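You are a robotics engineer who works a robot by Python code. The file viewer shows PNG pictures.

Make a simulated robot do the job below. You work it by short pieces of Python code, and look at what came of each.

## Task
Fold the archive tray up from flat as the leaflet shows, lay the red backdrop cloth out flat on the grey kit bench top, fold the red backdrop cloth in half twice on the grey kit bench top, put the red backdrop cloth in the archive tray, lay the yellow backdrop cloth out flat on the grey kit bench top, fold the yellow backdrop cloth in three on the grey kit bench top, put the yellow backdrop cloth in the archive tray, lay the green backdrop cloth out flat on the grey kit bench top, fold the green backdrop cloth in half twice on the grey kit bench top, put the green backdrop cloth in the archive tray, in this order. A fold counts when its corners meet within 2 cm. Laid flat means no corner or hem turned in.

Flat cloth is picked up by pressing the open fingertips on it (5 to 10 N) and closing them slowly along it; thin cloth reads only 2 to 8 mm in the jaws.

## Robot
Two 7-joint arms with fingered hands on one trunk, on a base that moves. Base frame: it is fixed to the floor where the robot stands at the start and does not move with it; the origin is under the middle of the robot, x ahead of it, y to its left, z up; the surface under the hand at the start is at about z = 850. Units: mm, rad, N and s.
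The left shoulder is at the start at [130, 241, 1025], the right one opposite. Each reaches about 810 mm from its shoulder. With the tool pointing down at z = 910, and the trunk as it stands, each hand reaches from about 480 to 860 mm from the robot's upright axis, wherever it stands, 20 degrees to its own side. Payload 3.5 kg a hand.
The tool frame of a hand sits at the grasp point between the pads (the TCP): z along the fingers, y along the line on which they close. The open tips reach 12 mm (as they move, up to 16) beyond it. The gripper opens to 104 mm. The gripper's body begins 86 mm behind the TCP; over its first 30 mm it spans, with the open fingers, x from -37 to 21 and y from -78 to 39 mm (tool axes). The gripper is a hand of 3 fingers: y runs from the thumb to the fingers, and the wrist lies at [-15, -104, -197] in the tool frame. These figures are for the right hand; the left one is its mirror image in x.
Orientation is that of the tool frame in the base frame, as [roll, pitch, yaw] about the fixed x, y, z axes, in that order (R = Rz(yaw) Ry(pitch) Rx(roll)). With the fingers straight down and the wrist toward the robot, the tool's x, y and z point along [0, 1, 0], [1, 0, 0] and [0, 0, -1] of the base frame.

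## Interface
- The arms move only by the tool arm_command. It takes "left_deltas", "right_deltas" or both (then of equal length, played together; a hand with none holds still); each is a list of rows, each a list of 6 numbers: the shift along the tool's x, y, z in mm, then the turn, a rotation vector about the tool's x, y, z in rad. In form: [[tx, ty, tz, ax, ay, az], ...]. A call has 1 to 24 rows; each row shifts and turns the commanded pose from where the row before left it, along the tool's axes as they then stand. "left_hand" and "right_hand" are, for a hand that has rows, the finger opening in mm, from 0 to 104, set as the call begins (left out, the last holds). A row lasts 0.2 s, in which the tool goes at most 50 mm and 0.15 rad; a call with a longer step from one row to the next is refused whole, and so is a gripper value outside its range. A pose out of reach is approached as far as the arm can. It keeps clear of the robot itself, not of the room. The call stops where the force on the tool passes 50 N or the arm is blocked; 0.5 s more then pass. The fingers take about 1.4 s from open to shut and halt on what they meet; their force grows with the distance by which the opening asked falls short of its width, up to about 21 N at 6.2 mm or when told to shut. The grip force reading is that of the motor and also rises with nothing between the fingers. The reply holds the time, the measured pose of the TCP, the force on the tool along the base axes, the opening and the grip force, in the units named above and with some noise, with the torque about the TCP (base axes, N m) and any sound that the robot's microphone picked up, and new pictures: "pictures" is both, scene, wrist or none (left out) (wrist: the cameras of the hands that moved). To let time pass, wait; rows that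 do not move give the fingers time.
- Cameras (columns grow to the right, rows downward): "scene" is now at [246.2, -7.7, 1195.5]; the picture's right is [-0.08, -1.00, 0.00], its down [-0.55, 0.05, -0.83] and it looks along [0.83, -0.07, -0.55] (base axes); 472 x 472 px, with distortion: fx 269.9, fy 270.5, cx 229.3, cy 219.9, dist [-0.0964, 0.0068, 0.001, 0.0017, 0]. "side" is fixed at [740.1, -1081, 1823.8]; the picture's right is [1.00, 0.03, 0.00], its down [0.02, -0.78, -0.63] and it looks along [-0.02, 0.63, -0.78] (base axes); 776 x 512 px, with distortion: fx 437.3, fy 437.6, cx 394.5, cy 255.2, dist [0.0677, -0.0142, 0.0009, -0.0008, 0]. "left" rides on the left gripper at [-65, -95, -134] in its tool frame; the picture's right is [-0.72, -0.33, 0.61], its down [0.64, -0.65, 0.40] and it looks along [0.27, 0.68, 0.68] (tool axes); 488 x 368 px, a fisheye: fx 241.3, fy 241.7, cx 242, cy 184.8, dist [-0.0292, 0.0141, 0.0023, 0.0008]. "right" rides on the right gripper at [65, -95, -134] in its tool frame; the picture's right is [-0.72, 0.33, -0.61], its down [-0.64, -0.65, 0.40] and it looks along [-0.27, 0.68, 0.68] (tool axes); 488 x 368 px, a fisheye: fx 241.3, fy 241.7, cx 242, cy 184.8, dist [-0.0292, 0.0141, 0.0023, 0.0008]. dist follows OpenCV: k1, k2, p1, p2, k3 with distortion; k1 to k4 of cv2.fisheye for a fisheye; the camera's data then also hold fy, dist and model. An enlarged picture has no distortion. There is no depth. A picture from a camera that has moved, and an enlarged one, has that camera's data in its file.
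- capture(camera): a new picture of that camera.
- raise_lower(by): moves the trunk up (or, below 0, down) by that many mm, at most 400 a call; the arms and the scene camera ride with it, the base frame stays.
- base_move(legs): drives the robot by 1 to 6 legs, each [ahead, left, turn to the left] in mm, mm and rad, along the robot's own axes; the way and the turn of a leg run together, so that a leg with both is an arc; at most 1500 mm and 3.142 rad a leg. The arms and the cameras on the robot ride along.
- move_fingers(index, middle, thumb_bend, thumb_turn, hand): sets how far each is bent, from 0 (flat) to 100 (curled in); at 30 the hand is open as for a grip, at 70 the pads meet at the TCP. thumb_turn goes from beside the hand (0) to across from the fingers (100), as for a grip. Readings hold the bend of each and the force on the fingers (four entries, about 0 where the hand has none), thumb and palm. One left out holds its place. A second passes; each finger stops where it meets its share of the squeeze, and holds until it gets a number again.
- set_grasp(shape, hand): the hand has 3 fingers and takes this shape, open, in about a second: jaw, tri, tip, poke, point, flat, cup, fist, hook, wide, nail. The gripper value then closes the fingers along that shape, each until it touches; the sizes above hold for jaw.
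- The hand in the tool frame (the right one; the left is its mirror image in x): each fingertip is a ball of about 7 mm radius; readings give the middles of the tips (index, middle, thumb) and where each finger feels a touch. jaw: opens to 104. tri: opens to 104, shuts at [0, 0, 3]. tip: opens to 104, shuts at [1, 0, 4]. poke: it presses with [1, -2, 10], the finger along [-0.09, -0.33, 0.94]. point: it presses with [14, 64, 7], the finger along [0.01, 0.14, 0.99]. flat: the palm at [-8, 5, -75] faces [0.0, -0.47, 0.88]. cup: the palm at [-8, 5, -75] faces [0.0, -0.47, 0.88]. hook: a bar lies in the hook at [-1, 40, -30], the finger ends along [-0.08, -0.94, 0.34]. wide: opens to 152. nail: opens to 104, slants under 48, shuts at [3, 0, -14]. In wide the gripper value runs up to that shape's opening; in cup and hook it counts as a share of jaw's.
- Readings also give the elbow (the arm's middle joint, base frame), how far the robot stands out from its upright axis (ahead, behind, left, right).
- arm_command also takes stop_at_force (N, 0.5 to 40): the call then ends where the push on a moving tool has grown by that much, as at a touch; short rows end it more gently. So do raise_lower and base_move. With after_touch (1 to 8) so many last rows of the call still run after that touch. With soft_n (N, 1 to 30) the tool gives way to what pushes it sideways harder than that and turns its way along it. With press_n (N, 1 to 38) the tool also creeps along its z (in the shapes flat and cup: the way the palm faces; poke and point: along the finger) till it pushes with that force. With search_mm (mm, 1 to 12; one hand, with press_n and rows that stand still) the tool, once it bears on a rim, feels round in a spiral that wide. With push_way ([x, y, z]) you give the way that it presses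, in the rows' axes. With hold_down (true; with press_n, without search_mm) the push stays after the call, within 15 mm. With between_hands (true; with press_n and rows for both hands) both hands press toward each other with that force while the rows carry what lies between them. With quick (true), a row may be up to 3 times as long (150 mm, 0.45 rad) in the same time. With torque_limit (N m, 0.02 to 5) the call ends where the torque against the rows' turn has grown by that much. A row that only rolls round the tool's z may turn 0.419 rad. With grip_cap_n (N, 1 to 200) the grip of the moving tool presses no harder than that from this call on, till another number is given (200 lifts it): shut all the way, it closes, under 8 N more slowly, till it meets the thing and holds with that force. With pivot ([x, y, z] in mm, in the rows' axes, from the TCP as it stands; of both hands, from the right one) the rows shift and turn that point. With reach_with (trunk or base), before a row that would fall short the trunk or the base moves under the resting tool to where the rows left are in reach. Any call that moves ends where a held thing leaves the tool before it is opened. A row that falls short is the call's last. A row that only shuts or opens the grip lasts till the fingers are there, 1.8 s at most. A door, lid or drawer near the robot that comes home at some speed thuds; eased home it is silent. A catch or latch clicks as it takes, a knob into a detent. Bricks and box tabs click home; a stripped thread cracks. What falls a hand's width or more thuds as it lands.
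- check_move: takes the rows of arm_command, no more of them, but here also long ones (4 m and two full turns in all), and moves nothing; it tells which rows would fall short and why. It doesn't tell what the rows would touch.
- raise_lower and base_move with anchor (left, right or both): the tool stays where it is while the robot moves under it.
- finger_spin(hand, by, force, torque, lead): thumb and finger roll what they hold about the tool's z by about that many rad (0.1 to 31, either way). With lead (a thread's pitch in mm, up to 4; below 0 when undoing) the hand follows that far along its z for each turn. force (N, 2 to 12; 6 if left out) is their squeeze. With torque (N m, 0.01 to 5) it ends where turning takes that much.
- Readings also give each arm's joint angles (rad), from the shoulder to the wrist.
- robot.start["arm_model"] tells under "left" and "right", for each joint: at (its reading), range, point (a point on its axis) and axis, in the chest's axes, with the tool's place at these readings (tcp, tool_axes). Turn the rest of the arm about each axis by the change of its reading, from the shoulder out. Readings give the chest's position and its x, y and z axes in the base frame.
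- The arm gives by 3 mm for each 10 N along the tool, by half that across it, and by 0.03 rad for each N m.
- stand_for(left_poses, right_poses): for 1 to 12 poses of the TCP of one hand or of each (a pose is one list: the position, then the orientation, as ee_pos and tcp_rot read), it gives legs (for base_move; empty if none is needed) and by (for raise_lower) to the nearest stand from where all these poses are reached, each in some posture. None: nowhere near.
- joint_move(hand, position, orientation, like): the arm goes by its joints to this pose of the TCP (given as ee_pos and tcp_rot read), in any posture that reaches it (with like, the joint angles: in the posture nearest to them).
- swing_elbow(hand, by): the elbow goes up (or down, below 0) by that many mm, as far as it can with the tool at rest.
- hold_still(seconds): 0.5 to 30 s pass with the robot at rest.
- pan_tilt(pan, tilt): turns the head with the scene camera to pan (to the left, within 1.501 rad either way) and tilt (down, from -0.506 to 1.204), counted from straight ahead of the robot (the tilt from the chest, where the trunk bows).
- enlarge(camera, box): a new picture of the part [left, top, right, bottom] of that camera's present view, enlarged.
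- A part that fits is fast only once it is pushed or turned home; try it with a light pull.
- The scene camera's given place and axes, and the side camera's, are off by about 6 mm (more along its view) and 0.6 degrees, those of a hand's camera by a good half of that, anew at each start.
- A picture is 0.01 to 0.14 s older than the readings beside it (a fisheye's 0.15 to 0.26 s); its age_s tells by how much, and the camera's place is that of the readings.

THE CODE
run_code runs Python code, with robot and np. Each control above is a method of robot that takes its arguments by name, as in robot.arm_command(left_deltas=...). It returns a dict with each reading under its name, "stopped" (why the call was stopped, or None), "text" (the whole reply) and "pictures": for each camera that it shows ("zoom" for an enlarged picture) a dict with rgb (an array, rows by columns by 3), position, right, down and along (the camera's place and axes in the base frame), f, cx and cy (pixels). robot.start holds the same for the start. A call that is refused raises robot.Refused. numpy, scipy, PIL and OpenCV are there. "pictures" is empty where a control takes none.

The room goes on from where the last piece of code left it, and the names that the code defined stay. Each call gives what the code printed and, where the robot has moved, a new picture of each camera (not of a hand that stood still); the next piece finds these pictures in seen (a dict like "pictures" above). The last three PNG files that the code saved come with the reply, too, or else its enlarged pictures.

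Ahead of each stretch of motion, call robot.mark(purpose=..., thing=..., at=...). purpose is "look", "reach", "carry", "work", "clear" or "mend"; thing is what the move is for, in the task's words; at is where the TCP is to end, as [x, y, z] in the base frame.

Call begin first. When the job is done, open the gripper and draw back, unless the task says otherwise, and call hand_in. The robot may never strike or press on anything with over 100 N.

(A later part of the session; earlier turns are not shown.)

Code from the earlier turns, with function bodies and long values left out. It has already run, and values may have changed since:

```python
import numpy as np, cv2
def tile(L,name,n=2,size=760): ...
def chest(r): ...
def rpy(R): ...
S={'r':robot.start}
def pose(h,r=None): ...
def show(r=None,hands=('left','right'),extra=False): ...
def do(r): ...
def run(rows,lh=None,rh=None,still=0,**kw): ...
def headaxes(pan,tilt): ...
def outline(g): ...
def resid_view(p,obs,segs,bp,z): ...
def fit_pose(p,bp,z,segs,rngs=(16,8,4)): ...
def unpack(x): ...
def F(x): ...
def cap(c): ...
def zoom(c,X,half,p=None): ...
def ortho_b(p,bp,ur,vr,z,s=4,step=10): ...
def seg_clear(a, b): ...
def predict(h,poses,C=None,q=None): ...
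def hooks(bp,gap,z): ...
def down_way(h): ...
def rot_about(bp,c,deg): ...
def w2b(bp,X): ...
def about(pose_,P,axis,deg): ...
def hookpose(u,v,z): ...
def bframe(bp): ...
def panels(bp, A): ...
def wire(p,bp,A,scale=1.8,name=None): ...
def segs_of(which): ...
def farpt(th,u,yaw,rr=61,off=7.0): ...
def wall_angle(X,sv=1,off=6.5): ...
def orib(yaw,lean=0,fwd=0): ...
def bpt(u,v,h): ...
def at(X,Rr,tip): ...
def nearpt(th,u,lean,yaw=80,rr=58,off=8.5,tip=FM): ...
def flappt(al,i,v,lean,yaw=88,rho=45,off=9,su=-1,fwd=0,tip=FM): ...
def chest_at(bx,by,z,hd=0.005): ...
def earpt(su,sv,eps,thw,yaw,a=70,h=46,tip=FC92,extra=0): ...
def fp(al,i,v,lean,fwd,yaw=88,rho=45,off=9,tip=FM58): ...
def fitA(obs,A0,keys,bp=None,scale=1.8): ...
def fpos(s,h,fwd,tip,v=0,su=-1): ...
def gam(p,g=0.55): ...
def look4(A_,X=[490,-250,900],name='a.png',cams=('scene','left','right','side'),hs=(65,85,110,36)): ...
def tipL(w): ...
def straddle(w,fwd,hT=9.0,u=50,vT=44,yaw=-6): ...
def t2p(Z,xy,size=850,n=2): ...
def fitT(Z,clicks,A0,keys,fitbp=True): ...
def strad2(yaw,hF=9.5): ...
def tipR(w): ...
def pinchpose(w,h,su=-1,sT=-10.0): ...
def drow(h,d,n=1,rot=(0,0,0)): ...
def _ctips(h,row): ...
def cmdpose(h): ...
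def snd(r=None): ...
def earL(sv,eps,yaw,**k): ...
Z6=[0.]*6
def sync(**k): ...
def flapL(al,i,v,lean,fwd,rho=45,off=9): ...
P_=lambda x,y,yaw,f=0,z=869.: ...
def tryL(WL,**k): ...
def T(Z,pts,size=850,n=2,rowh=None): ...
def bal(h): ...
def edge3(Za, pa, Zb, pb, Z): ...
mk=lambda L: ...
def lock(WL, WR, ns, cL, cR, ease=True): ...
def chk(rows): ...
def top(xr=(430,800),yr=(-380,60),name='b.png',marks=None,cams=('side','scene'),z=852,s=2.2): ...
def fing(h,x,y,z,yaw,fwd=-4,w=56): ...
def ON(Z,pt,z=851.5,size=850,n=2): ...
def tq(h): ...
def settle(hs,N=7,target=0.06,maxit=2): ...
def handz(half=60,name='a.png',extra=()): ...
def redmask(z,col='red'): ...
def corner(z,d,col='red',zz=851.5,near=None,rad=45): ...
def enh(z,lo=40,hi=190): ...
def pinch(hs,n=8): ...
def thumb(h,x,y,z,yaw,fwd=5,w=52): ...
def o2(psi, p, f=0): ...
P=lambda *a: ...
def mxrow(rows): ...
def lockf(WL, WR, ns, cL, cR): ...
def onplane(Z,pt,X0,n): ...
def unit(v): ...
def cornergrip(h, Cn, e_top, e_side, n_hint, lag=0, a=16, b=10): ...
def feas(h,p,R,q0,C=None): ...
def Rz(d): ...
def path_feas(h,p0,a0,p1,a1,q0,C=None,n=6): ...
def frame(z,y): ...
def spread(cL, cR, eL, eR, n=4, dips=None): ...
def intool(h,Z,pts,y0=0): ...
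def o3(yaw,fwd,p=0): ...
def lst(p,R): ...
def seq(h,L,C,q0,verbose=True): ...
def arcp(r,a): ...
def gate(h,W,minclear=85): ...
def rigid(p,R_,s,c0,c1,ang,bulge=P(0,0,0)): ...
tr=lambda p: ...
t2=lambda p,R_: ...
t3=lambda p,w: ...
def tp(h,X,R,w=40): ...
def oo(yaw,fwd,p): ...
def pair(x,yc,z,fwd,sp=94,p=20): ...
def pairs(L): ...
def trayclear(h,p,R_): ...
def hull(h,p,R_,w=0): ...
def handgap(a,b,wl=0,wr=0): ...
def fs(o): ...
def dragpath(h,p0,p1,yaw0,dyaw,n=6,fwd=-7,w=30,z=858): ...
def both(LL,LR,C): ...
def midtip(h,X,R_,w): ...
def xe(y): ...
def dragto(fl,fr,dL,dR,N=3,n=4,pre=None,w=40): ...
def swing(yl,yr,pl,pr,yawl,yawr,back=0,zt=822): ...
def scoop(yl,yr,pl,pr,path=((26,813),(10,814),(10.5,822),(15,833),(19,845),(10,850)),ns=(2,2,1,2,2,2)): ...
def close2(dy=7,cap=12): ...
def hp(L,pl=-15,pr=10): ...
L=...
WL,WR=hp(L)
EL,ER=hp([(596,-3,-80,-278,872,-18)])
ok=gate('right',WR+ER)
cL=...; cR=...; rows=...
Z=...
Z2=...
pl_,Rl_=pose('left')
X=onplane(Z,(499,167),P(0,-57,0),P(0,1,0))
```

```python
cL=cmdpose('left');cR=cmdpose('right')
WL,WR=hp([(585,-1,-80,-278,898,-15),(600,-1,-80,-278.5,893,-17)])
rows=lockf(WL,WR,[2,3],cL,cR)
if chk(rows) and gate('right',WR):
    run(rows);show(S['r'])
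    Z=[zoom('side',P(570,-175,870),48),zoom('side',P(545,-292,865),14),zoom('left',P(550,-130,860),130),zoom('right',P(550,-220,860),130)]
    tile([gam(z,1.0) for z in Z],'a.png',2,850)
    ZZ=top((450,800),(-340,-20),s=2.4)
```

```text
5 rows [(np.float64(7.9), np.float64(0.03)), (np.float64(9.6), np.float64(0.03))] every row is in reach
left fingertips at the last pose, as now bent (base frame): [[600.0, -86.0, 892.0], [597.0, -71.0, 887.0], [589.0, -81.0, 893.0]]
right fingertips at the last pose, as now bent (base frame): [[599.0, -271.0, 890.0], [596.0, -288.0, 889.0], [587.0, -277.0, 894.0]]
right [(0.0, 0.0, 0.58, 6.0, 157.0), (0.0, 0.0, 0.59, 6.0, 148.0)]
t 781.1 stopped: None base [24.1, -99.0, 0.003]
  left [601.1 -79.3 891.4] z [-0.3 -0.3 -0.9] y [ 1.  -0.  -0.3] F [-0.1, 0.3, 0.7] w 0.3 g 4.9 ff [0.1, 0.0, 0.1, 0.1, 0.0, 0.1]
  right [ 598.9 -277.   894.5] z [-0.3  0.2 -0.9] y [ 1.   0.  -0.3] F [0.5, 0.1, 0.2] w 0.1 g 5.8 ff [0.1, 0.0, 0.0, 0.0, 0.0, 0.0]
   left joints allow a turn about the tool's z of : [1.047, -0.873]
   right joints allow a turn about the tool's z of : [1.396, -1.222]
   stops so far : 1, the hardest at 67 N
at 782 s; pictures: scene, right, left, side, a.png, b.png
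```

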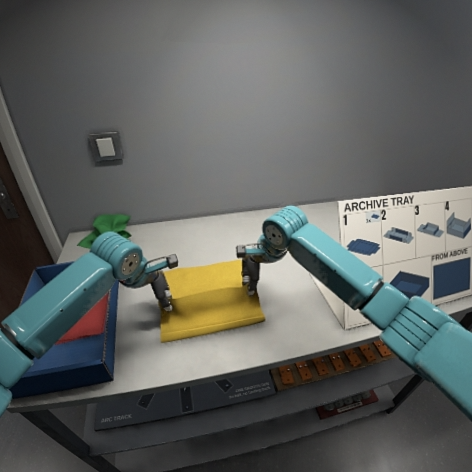

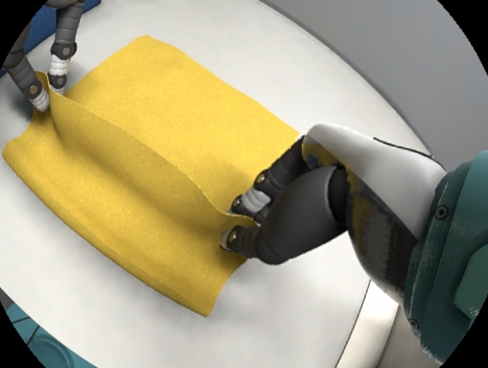

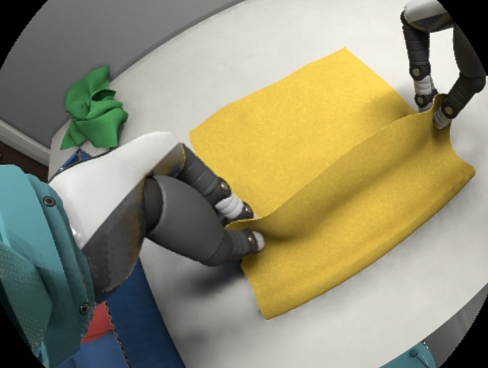

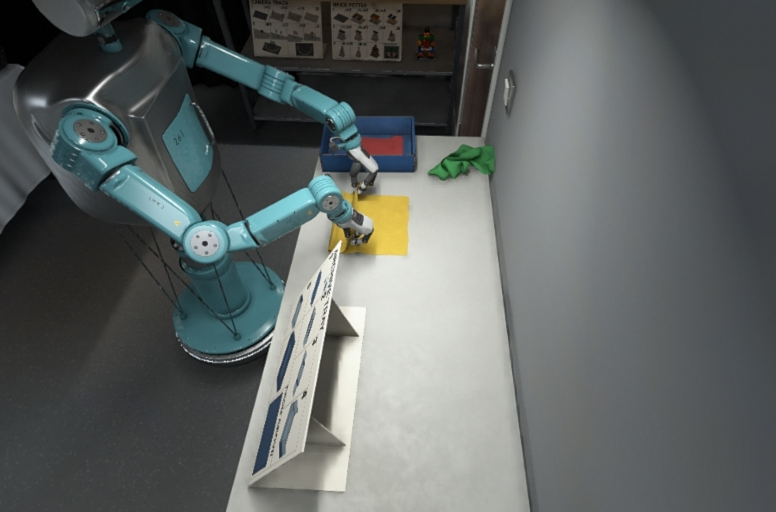

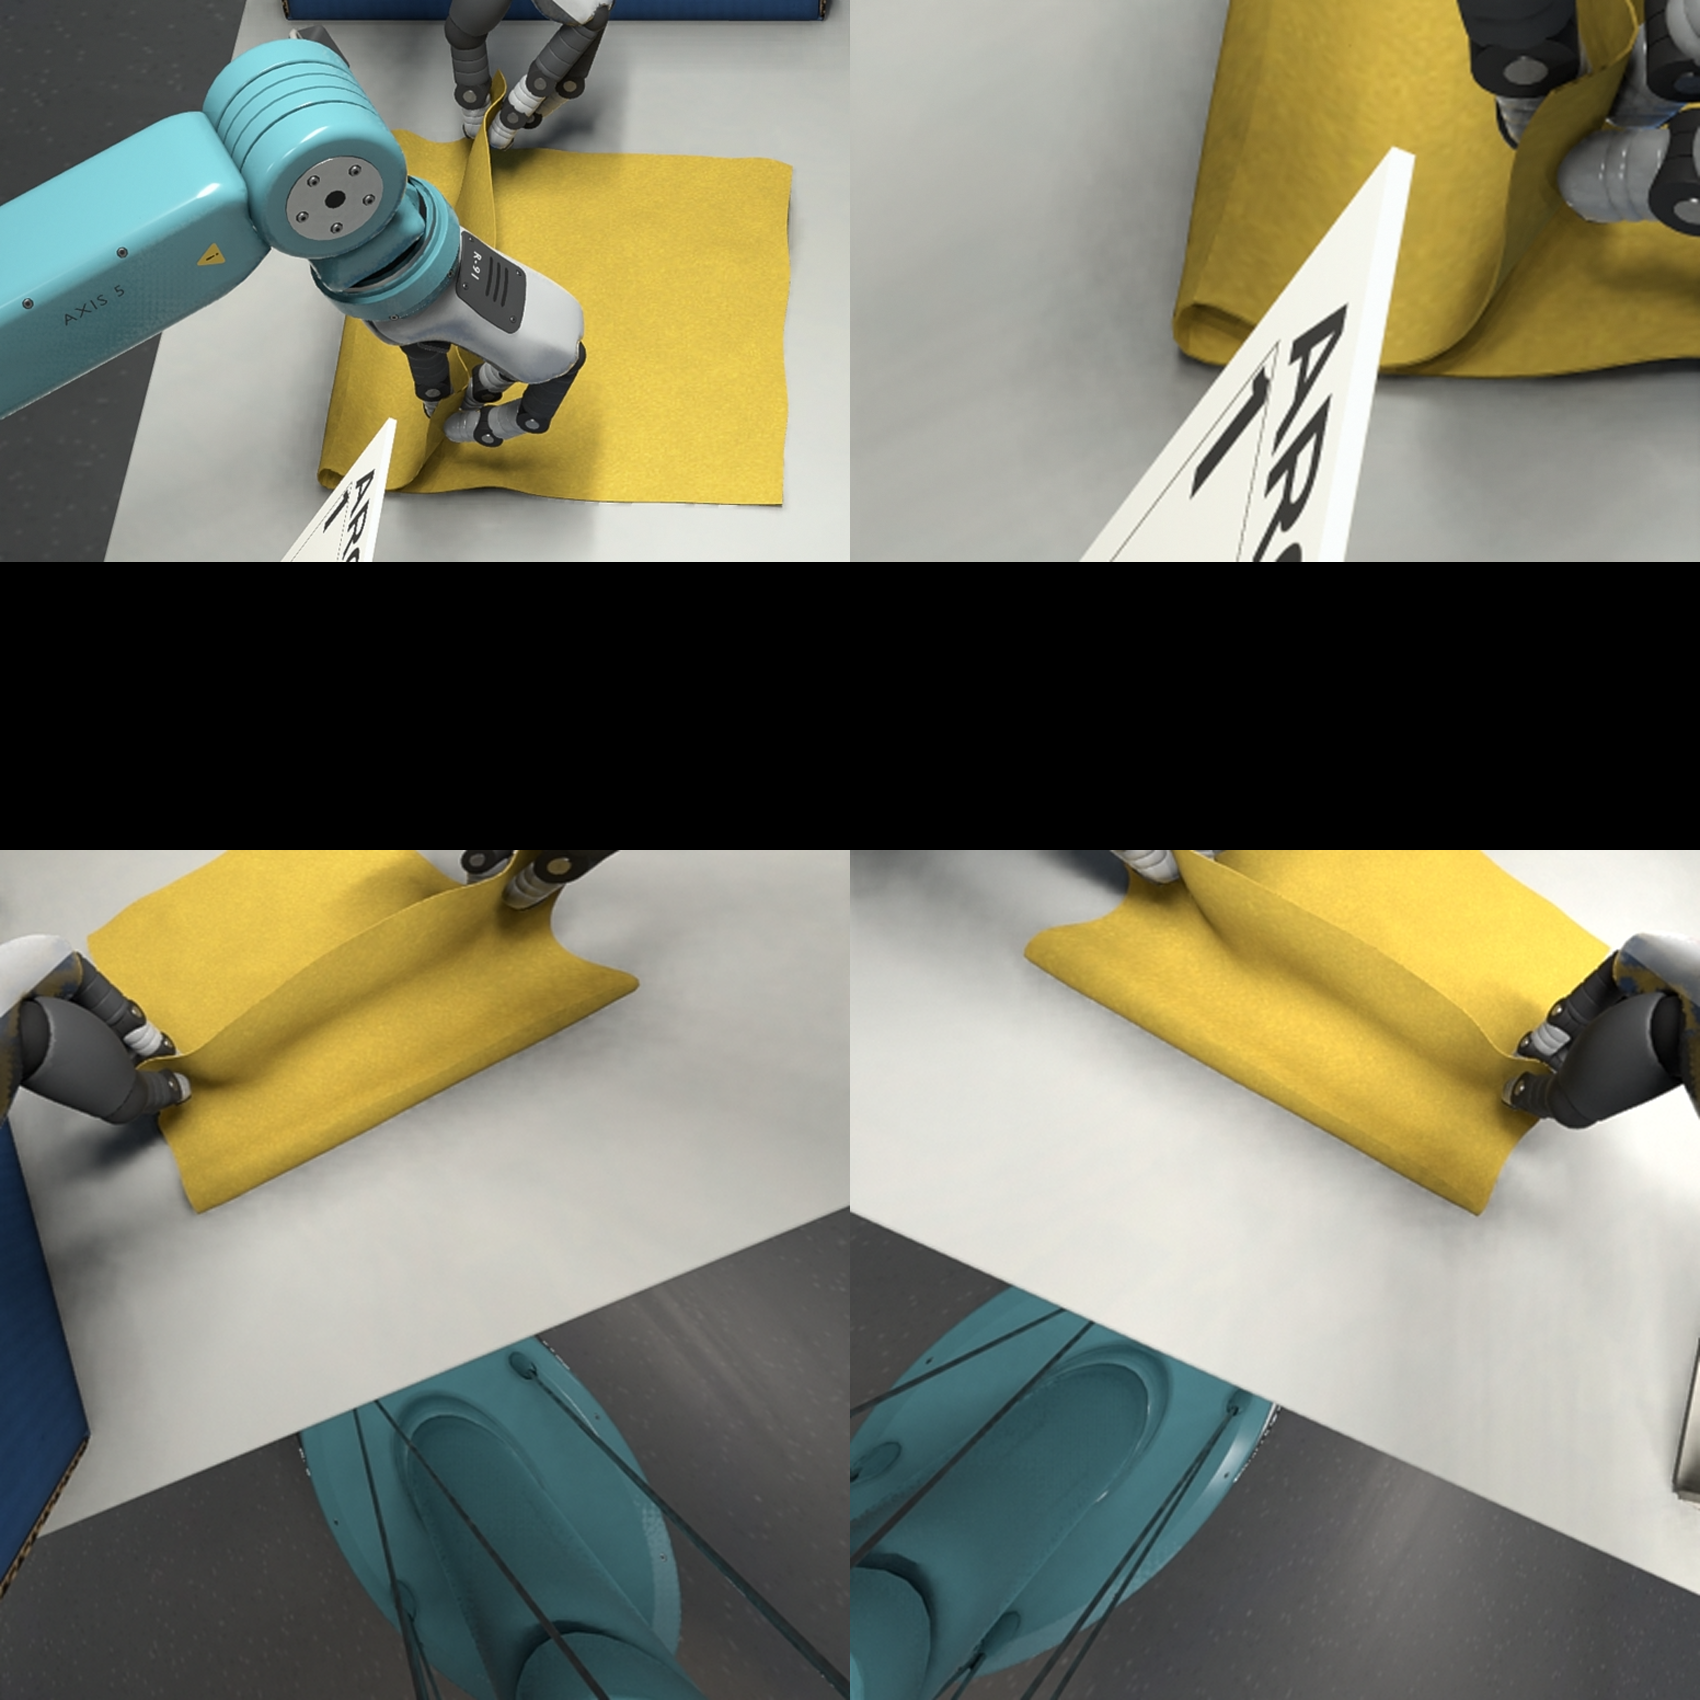

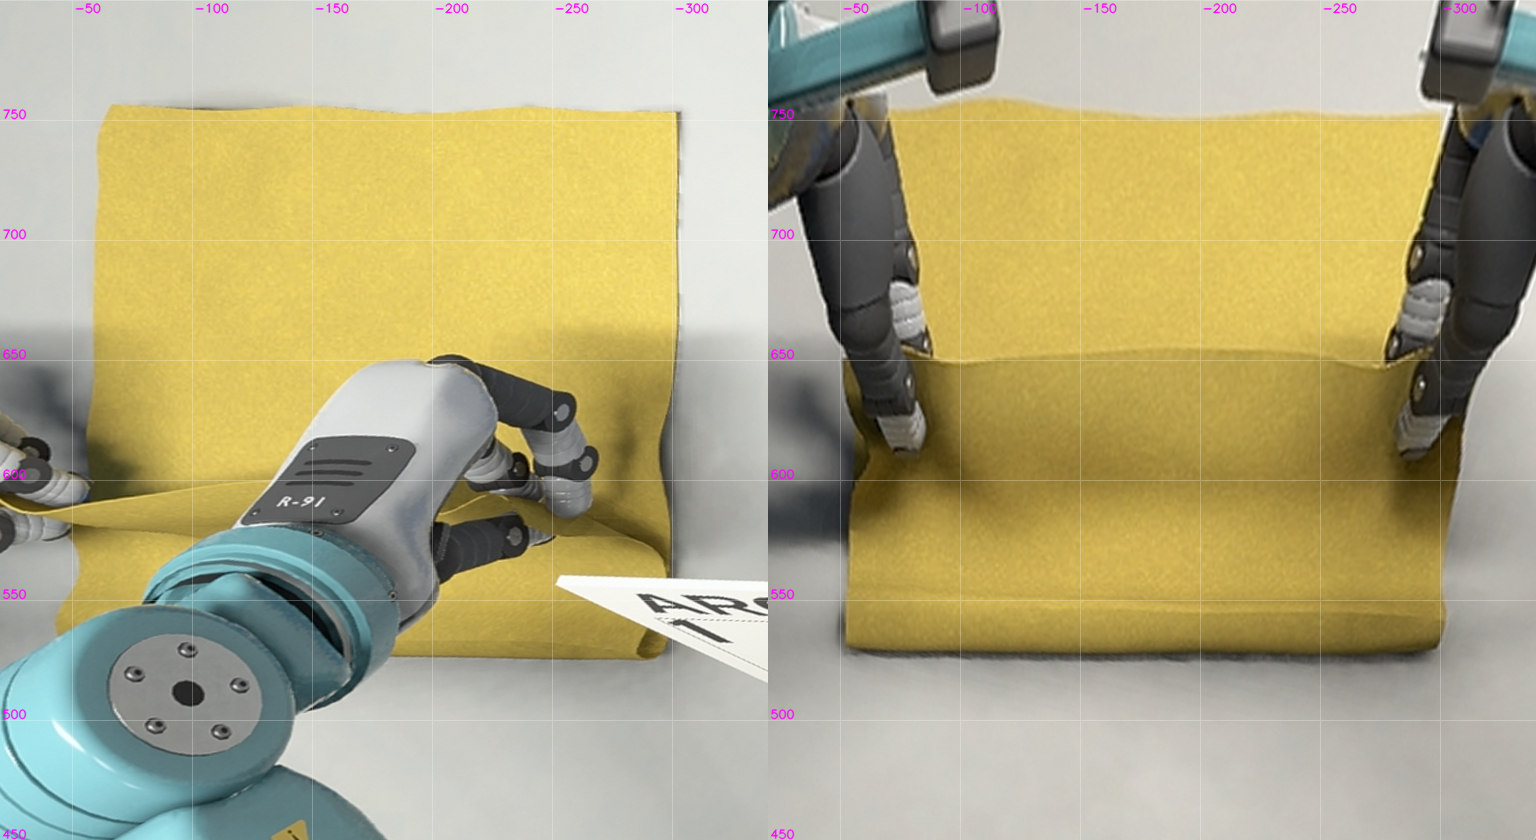

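```python
cL=cmdpose('left');cR=cmdpose('right')
WL,WR=hp([(610,-0.5,-80,-278.5,873,-18)])
rows=lockf(WL,WR,[4],cL,cR)
if chk(rows) and gate('right',WR):
    run(rows,stop_at_force=6);show(S['r'])
    Z=[zoom('side',P(600,-62,870),20),zoom('side',P(580,-285,865),20),zoom('left',P(570,-130,860),120),zoom('right',P(570,-220,860),120)]
    tile([gam(z,1.0) for z in Z],'a.png',2,850)
    ZZ=top((450,800),(-340,-20),s=2.4)
```

```text
4 rows [(np.float64(5.6), np.float64(0.004)), (np.float64(5.7), np.float64(0.004))] every row is in reach
left fingertips at the last pose, as now bent (base frame): [[609.0, -87.0, 872.0], [607.0, -71.0, 867.0], [598.0, -81.0, 873.0]]
right fingertips at the last pose, as now bent (base frame): [[610.0, -272.0, 870.0], [606.0, -289.0, 869.0], [597.0, -278.0, 874.0]]
right [(0.0, 0.0, 0.65, 6.0, 141.0)]
t 783.0 stopped: None base [24.1, -99.0, 0.003]
  left [610.3 -79.6 871.9] z [-0.3 -0.2 -0.9] y [ 0.9 -0.  -0.3] F [-0.2, -0.3, -0.4] w 0.3 g 5.7 ff [0.1, 0.0, 0.1, 0.0, 0.0, 0.1]
  right [ 609.7 -279.7  872.7] z [-0.3  0.2 -0.9] y [ 0.9  0.  -0.3] F [0.1, 0.1, 0.1] w 0.1 g 5.5 ff [0.1, 0.1, 0.1, 0.0, 0.1, 0.0]
   left joints allow a turn about the tool's z of : [0.873, -0.698]
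   right joints allow a turn about the tool's z of : [1.222, -0.873]
   stops so far : 1, the hardest at 67 N
at 783 s; pictures: scene, right, left, side, a.png, b.png
```

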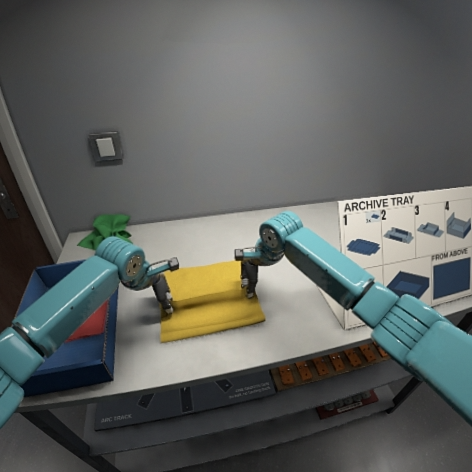

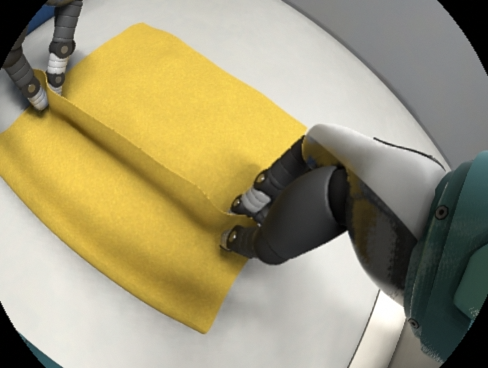

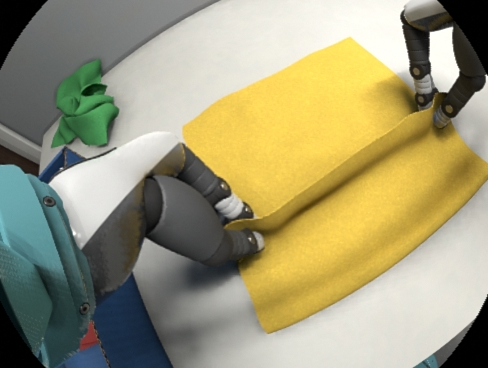

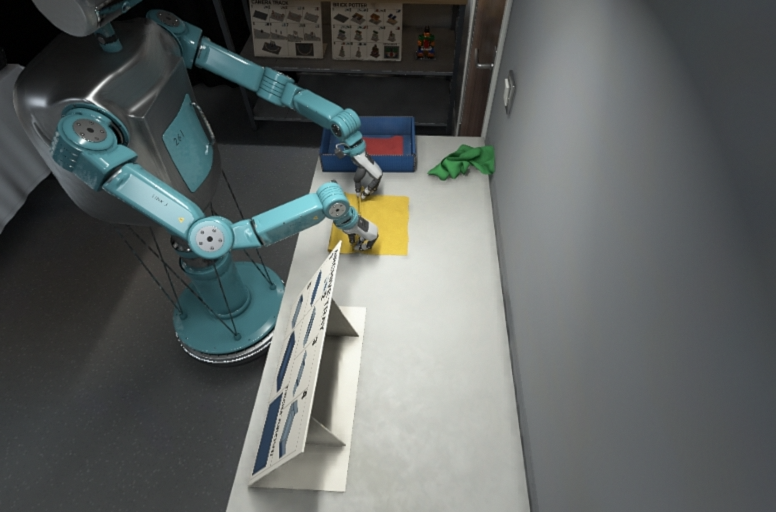

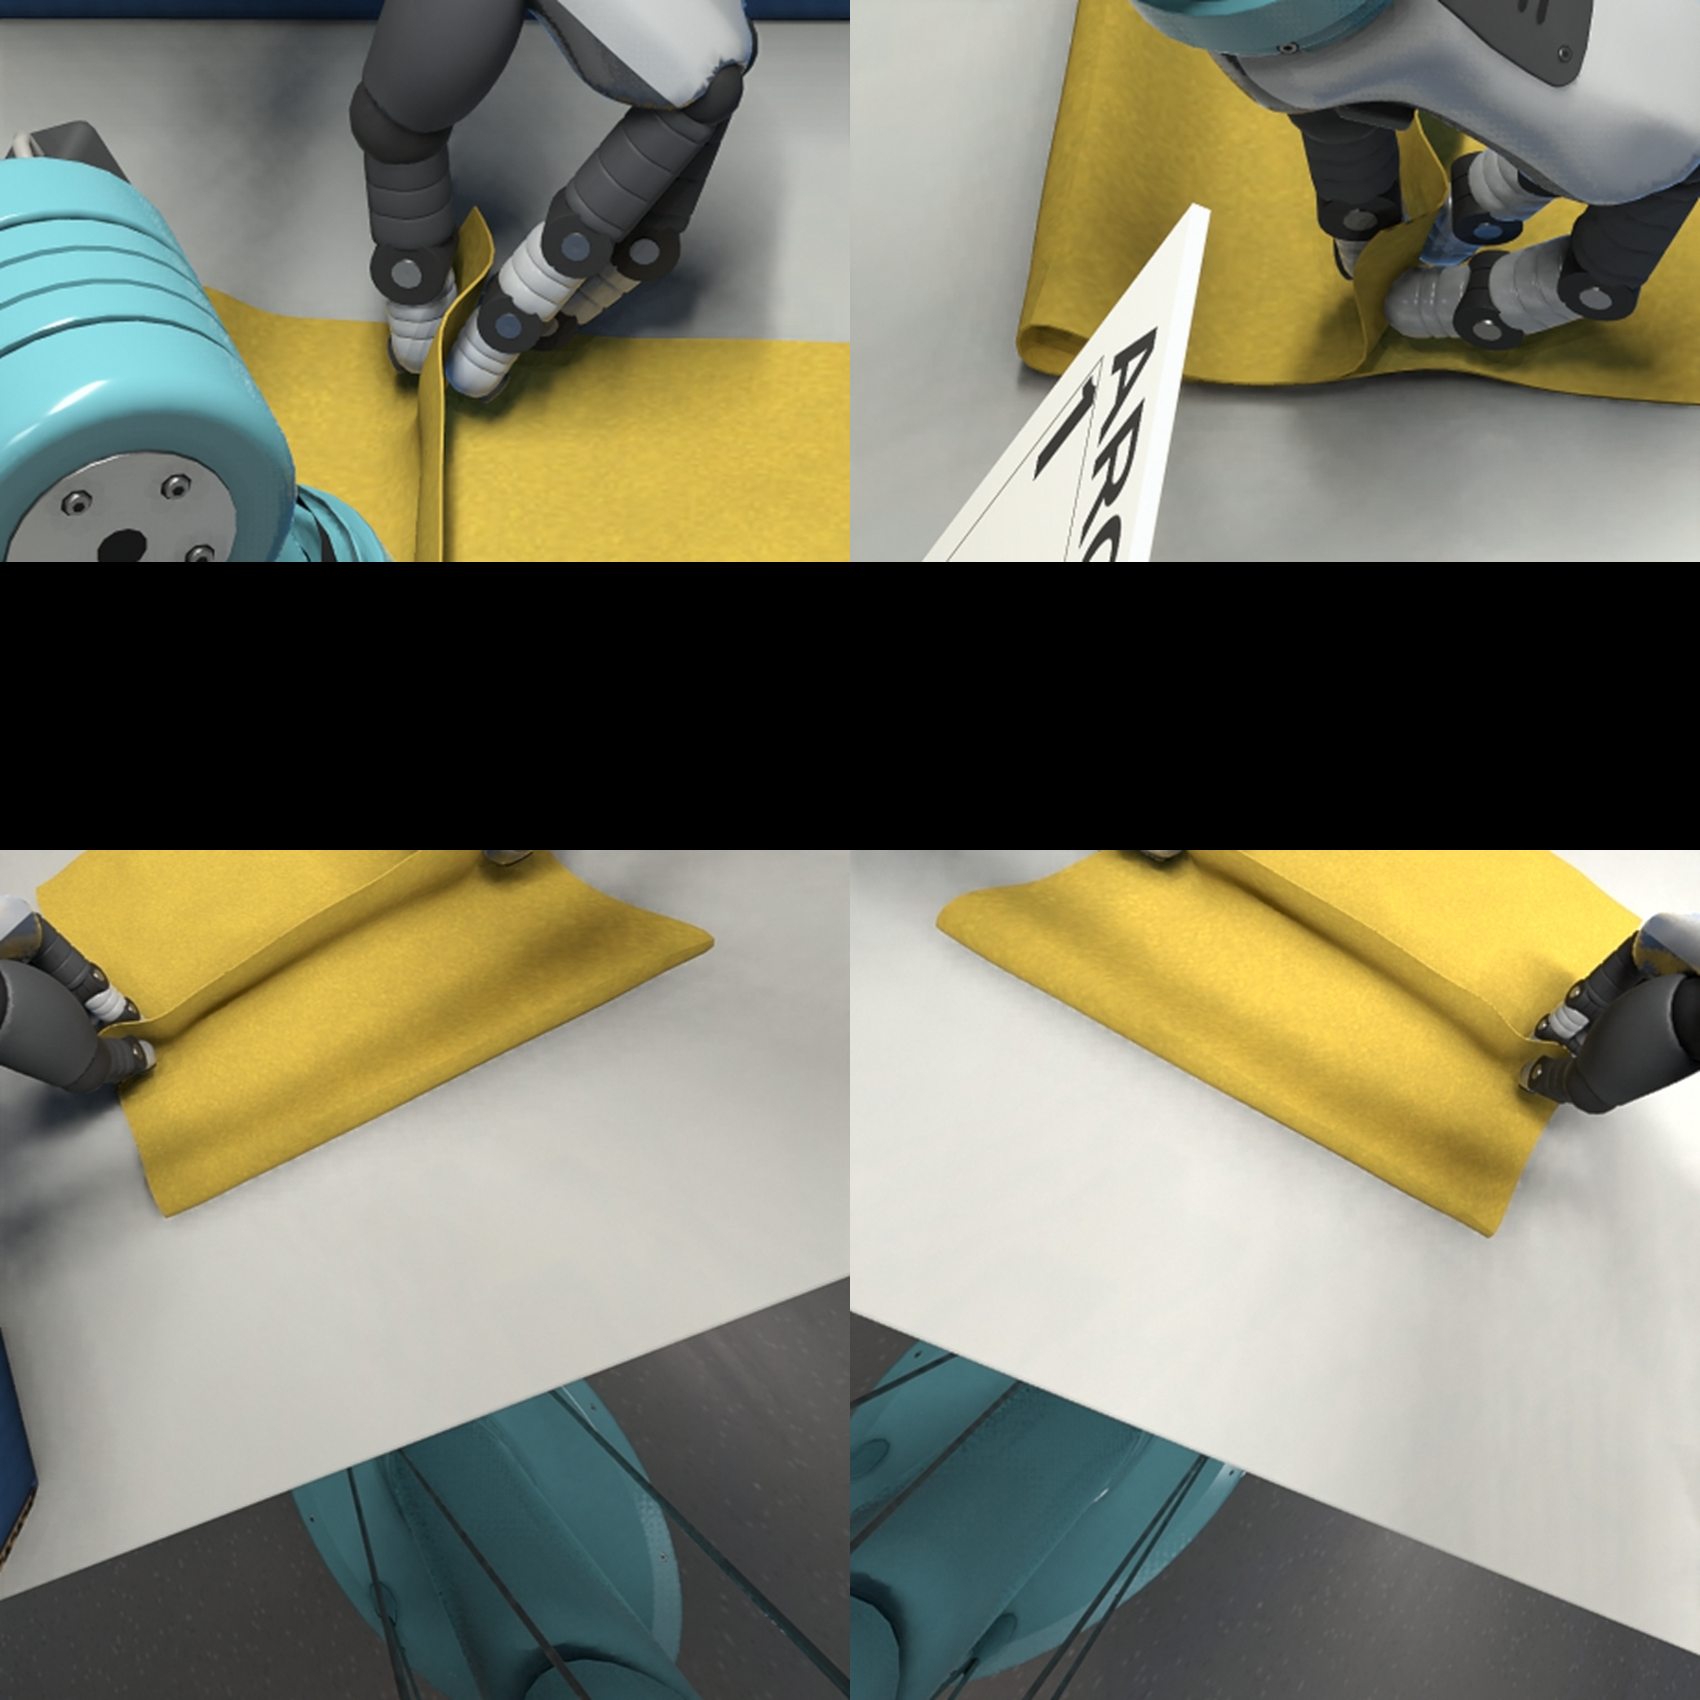

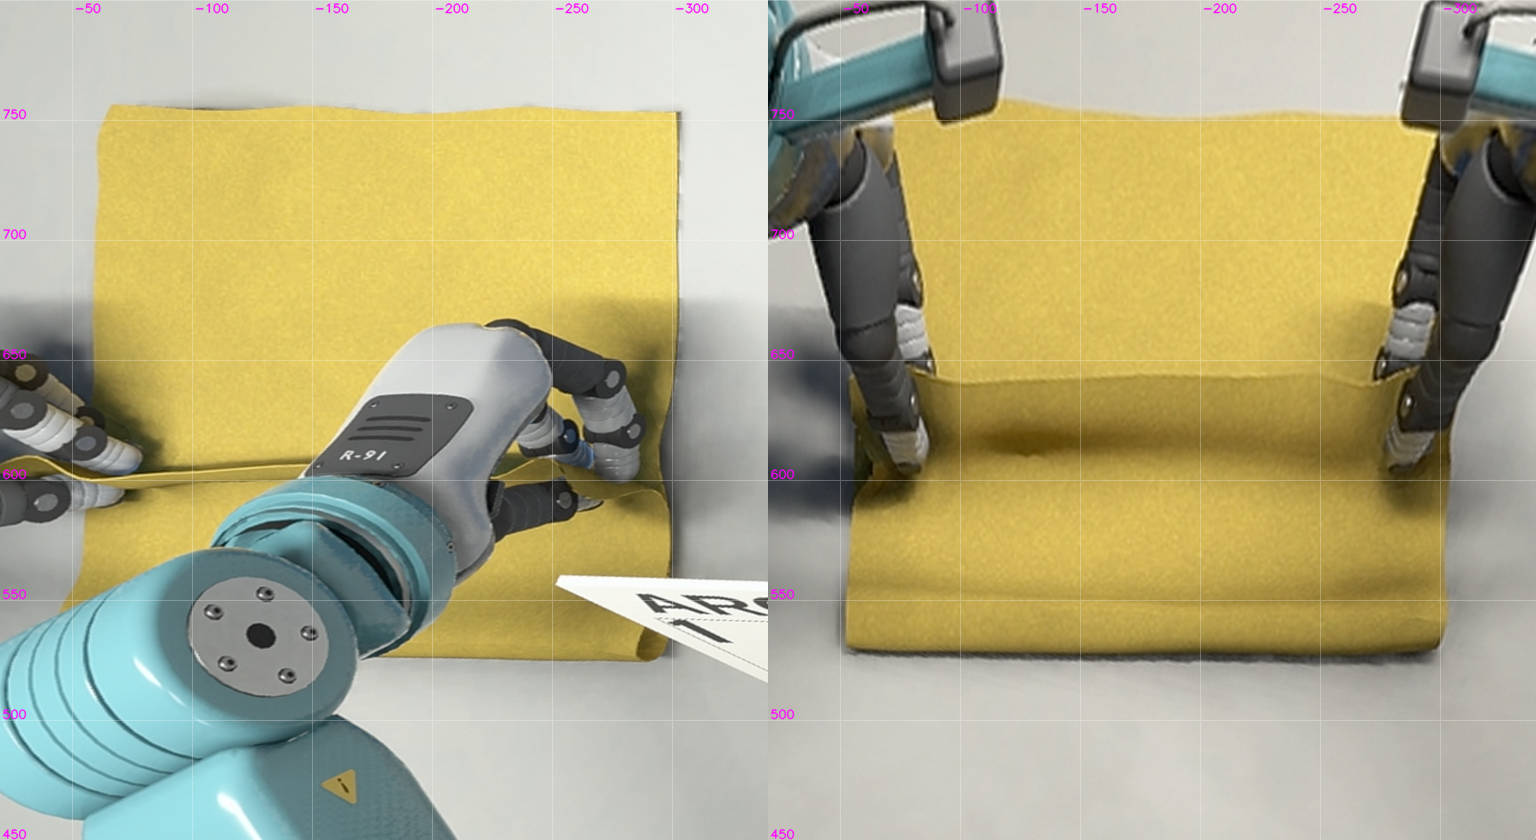

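```python
show(S['r'])
Zs=[zoom('side',[600,-180,860],55),zoom('scene',[600,-180,860],110)]
Z=handz(70,'a.png',Zs)
```

```text
t 783.0 stopped: None base [24.1, -99.0, 0.003]
  left [610.3 -79.6 871.9] z [-0.3 -0.2 -0.9] y [ 0.9 -0.  -0.3] F [-0.2, -0.3, -0.4] w 0.3 g 5.7 ff [0.1, 0.0, 0.1, 0.0, 0.0, 0.1]
  right [ 609.7 -279.7  872.7] z [-0.3  0.2 -0.9] y [ 0.9  0.  -0.3] F [0.1, 0.1, 0.1] w 0.1 g 5.5 ff [0.1, 0.1, 0.1, 0.0, 0.1, 0.0]
   left joints allow a turn about the tool's z of : [0.873, -0.698]
   right joints allow a turn about the tool's z of : [1.222, -0.873]
   stops so far : 1, the hardest at 67 N
at 783 s; pictures: a.png
```

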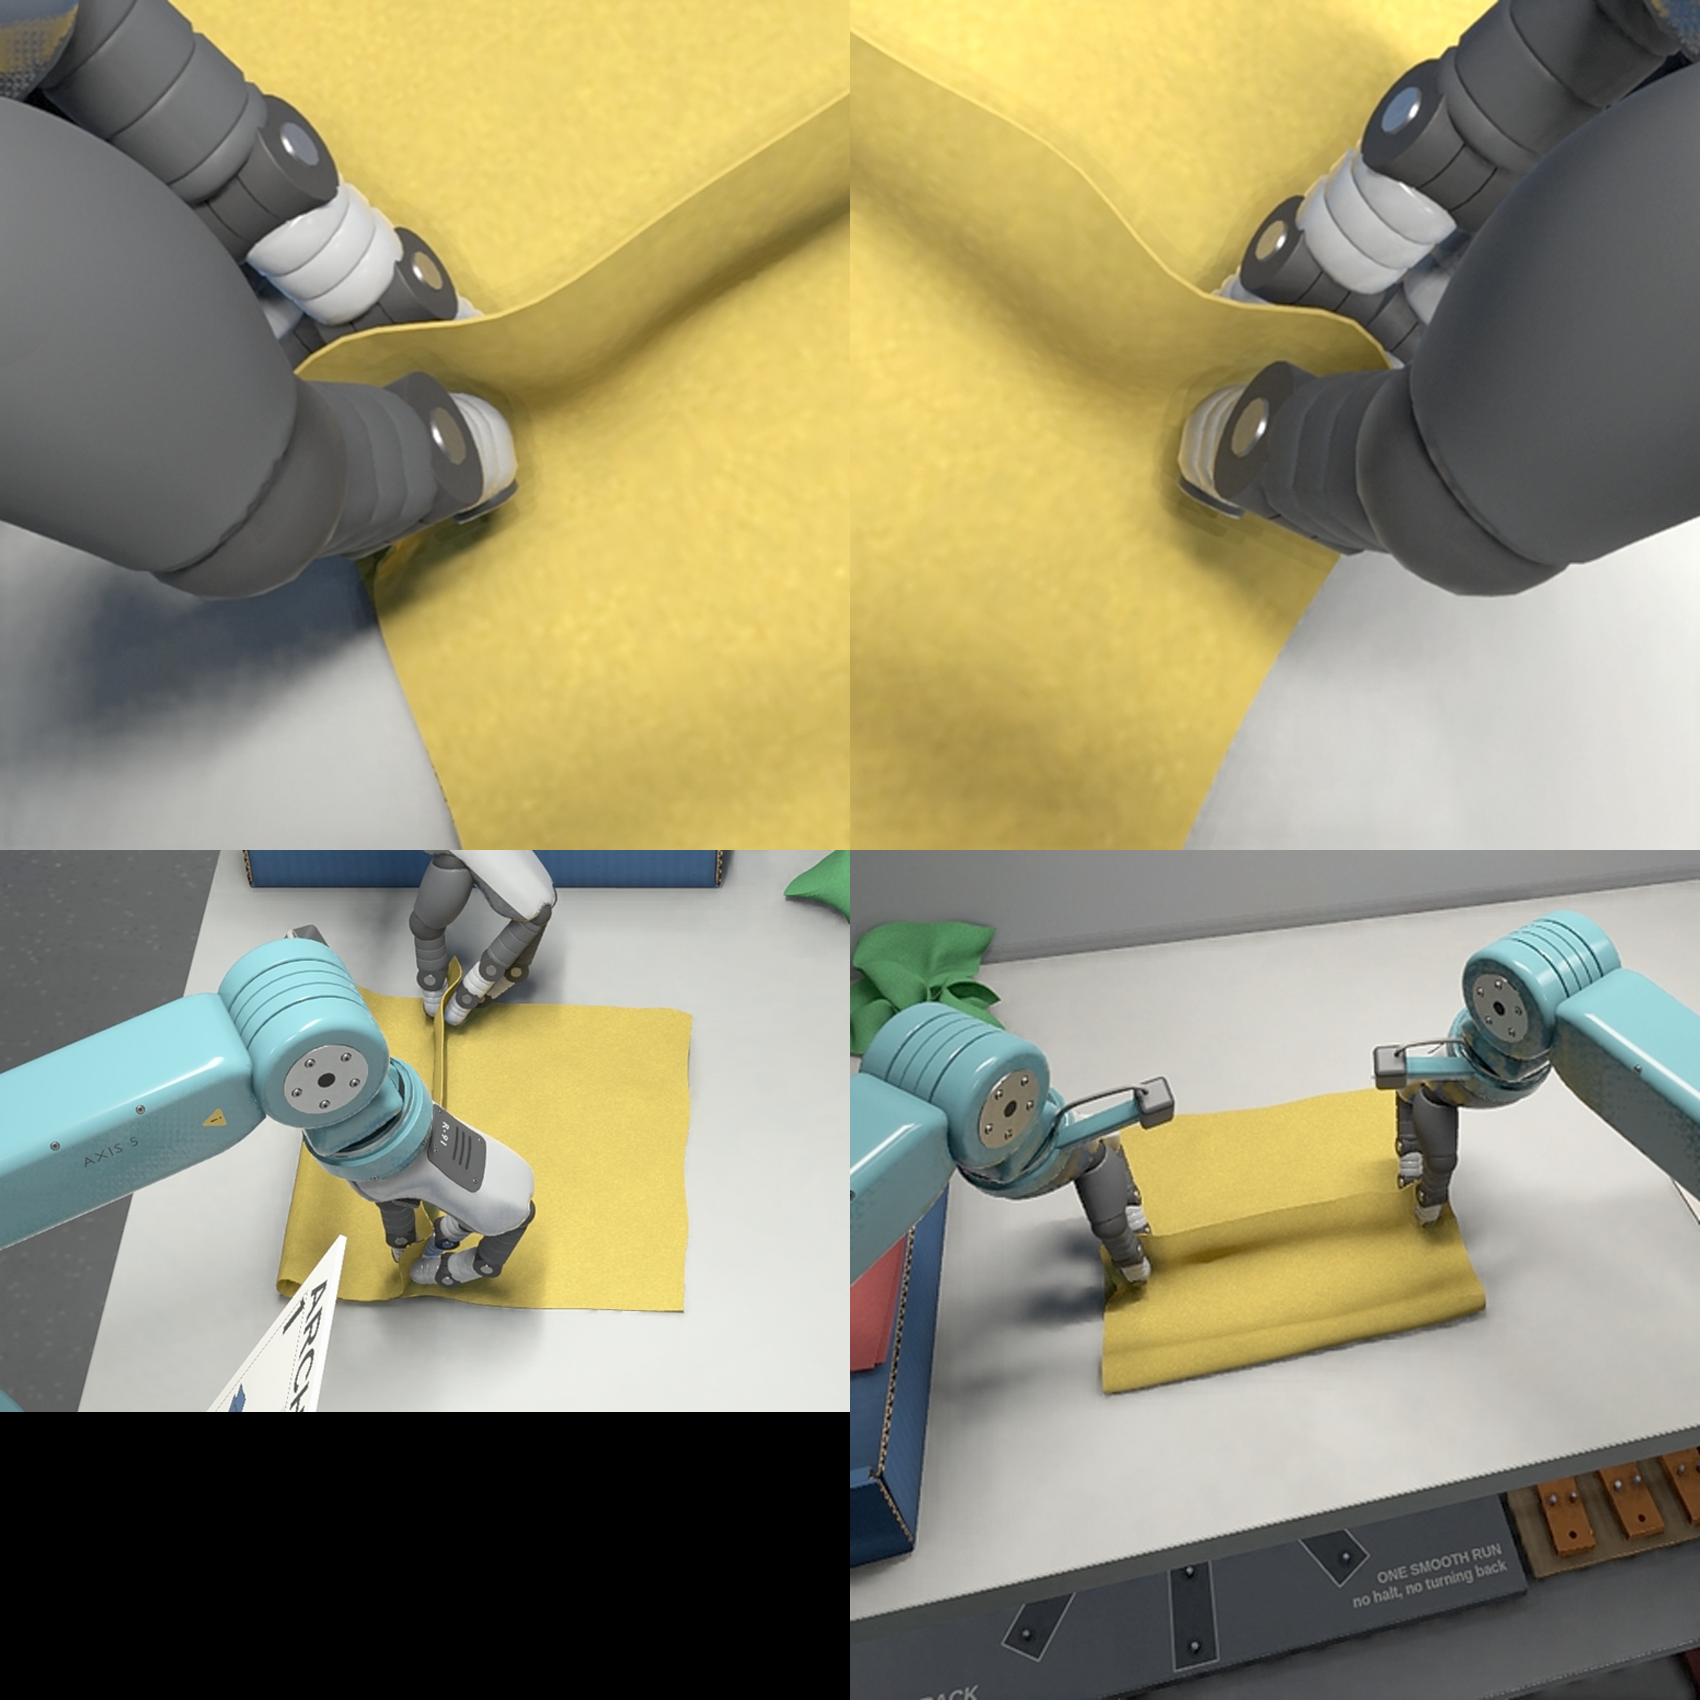

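```python
robot.mark(purpose='clear',thing='yellow backdrop cloth',at=[630,-80,915])
cL=cmdpose('left');cR=cmdpose('right')
WL=[(cL[0]+P(17,0,8),cL[1]),(cL[0]+P(30,0,20),o3(0,-15,-12)),(cL[0]+P(26,0,46),o3(0,-10,-8))]
WR=[(cR[0]+P(17,0,8),cR[1]),(cR[0]+P(30,0,20),o3(0,-15,8)),(cR[0]+P(26,0,46),o3(0,-10,6))]
rows=lockf(WL,WR,[4,2,2],cL,cR)
assert gate('right',WR) and chk(rows)
run(rows,lh=40,rh=40);show(S['r'])
Zs=[zoom('side',[620,-180,860],55),zoom('scene',[620,-180,860],100)]
Z=[zoom('left',[610,-75,855],90),zoom('right',[610,-285,855],90)]+Zs
tile([gam(z,0.8) for z in Z],'a.png',2,850)
```

```text
right [(0.0, 0.0, 0.67, 6.0, 139.0), (0.0, 0.0, 0.68, 6.0, 146.0), (0.0, 0.0, 0.64, 6.0, 159.0)]
8 rows [(np.float64(15.5), np.float64(0.061)), (np.float64(15.5), np.float64(0.051))] every row is in reach
left fingertips at the last pose, as now bent (base frame): [[635.0, -86.0, 917.0], [634.0, -71.0, 914.0], [624.0, -80.0, 918.0]]
right fingertips at the last pose, as now bent (base frame): [[636.0, -272.0, 915.0], [633.0, -289.0, 915.0], [623.0, -278.0, 918.0]]
t 785.7 stopped: None base [24.2, -99.0, 0.003]
  left [635.6 -80.6 917.9] z [-0.2 -0.1 -1. ] y [ 1.   0.  -0.2] F [0.8, 0.5, -0.3] w 38.5 g 0.2 ff [0.1, 0.0, 0.0, 0.0, 0.0, 0.1]
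  right [ 636.  -280.1  919.6] z [-0.2  0.1 -1. ] y [ 1.  -0.  -0.2] F [0.5, 0.0, -0.8] w 40.2 g 0.0 ff [0.0, 0.0, 0.1, 0.1, 0.1, 0.1]
   left joints allow a turn about the tool's z of : [1.047, -0.698]
   right joints allow a turn about the tool's z of : [1.222, -1.047]
   stops so far : 1, the hardest at 67 N
at 786 s; pictures: scene, right, left, side, a.png
```

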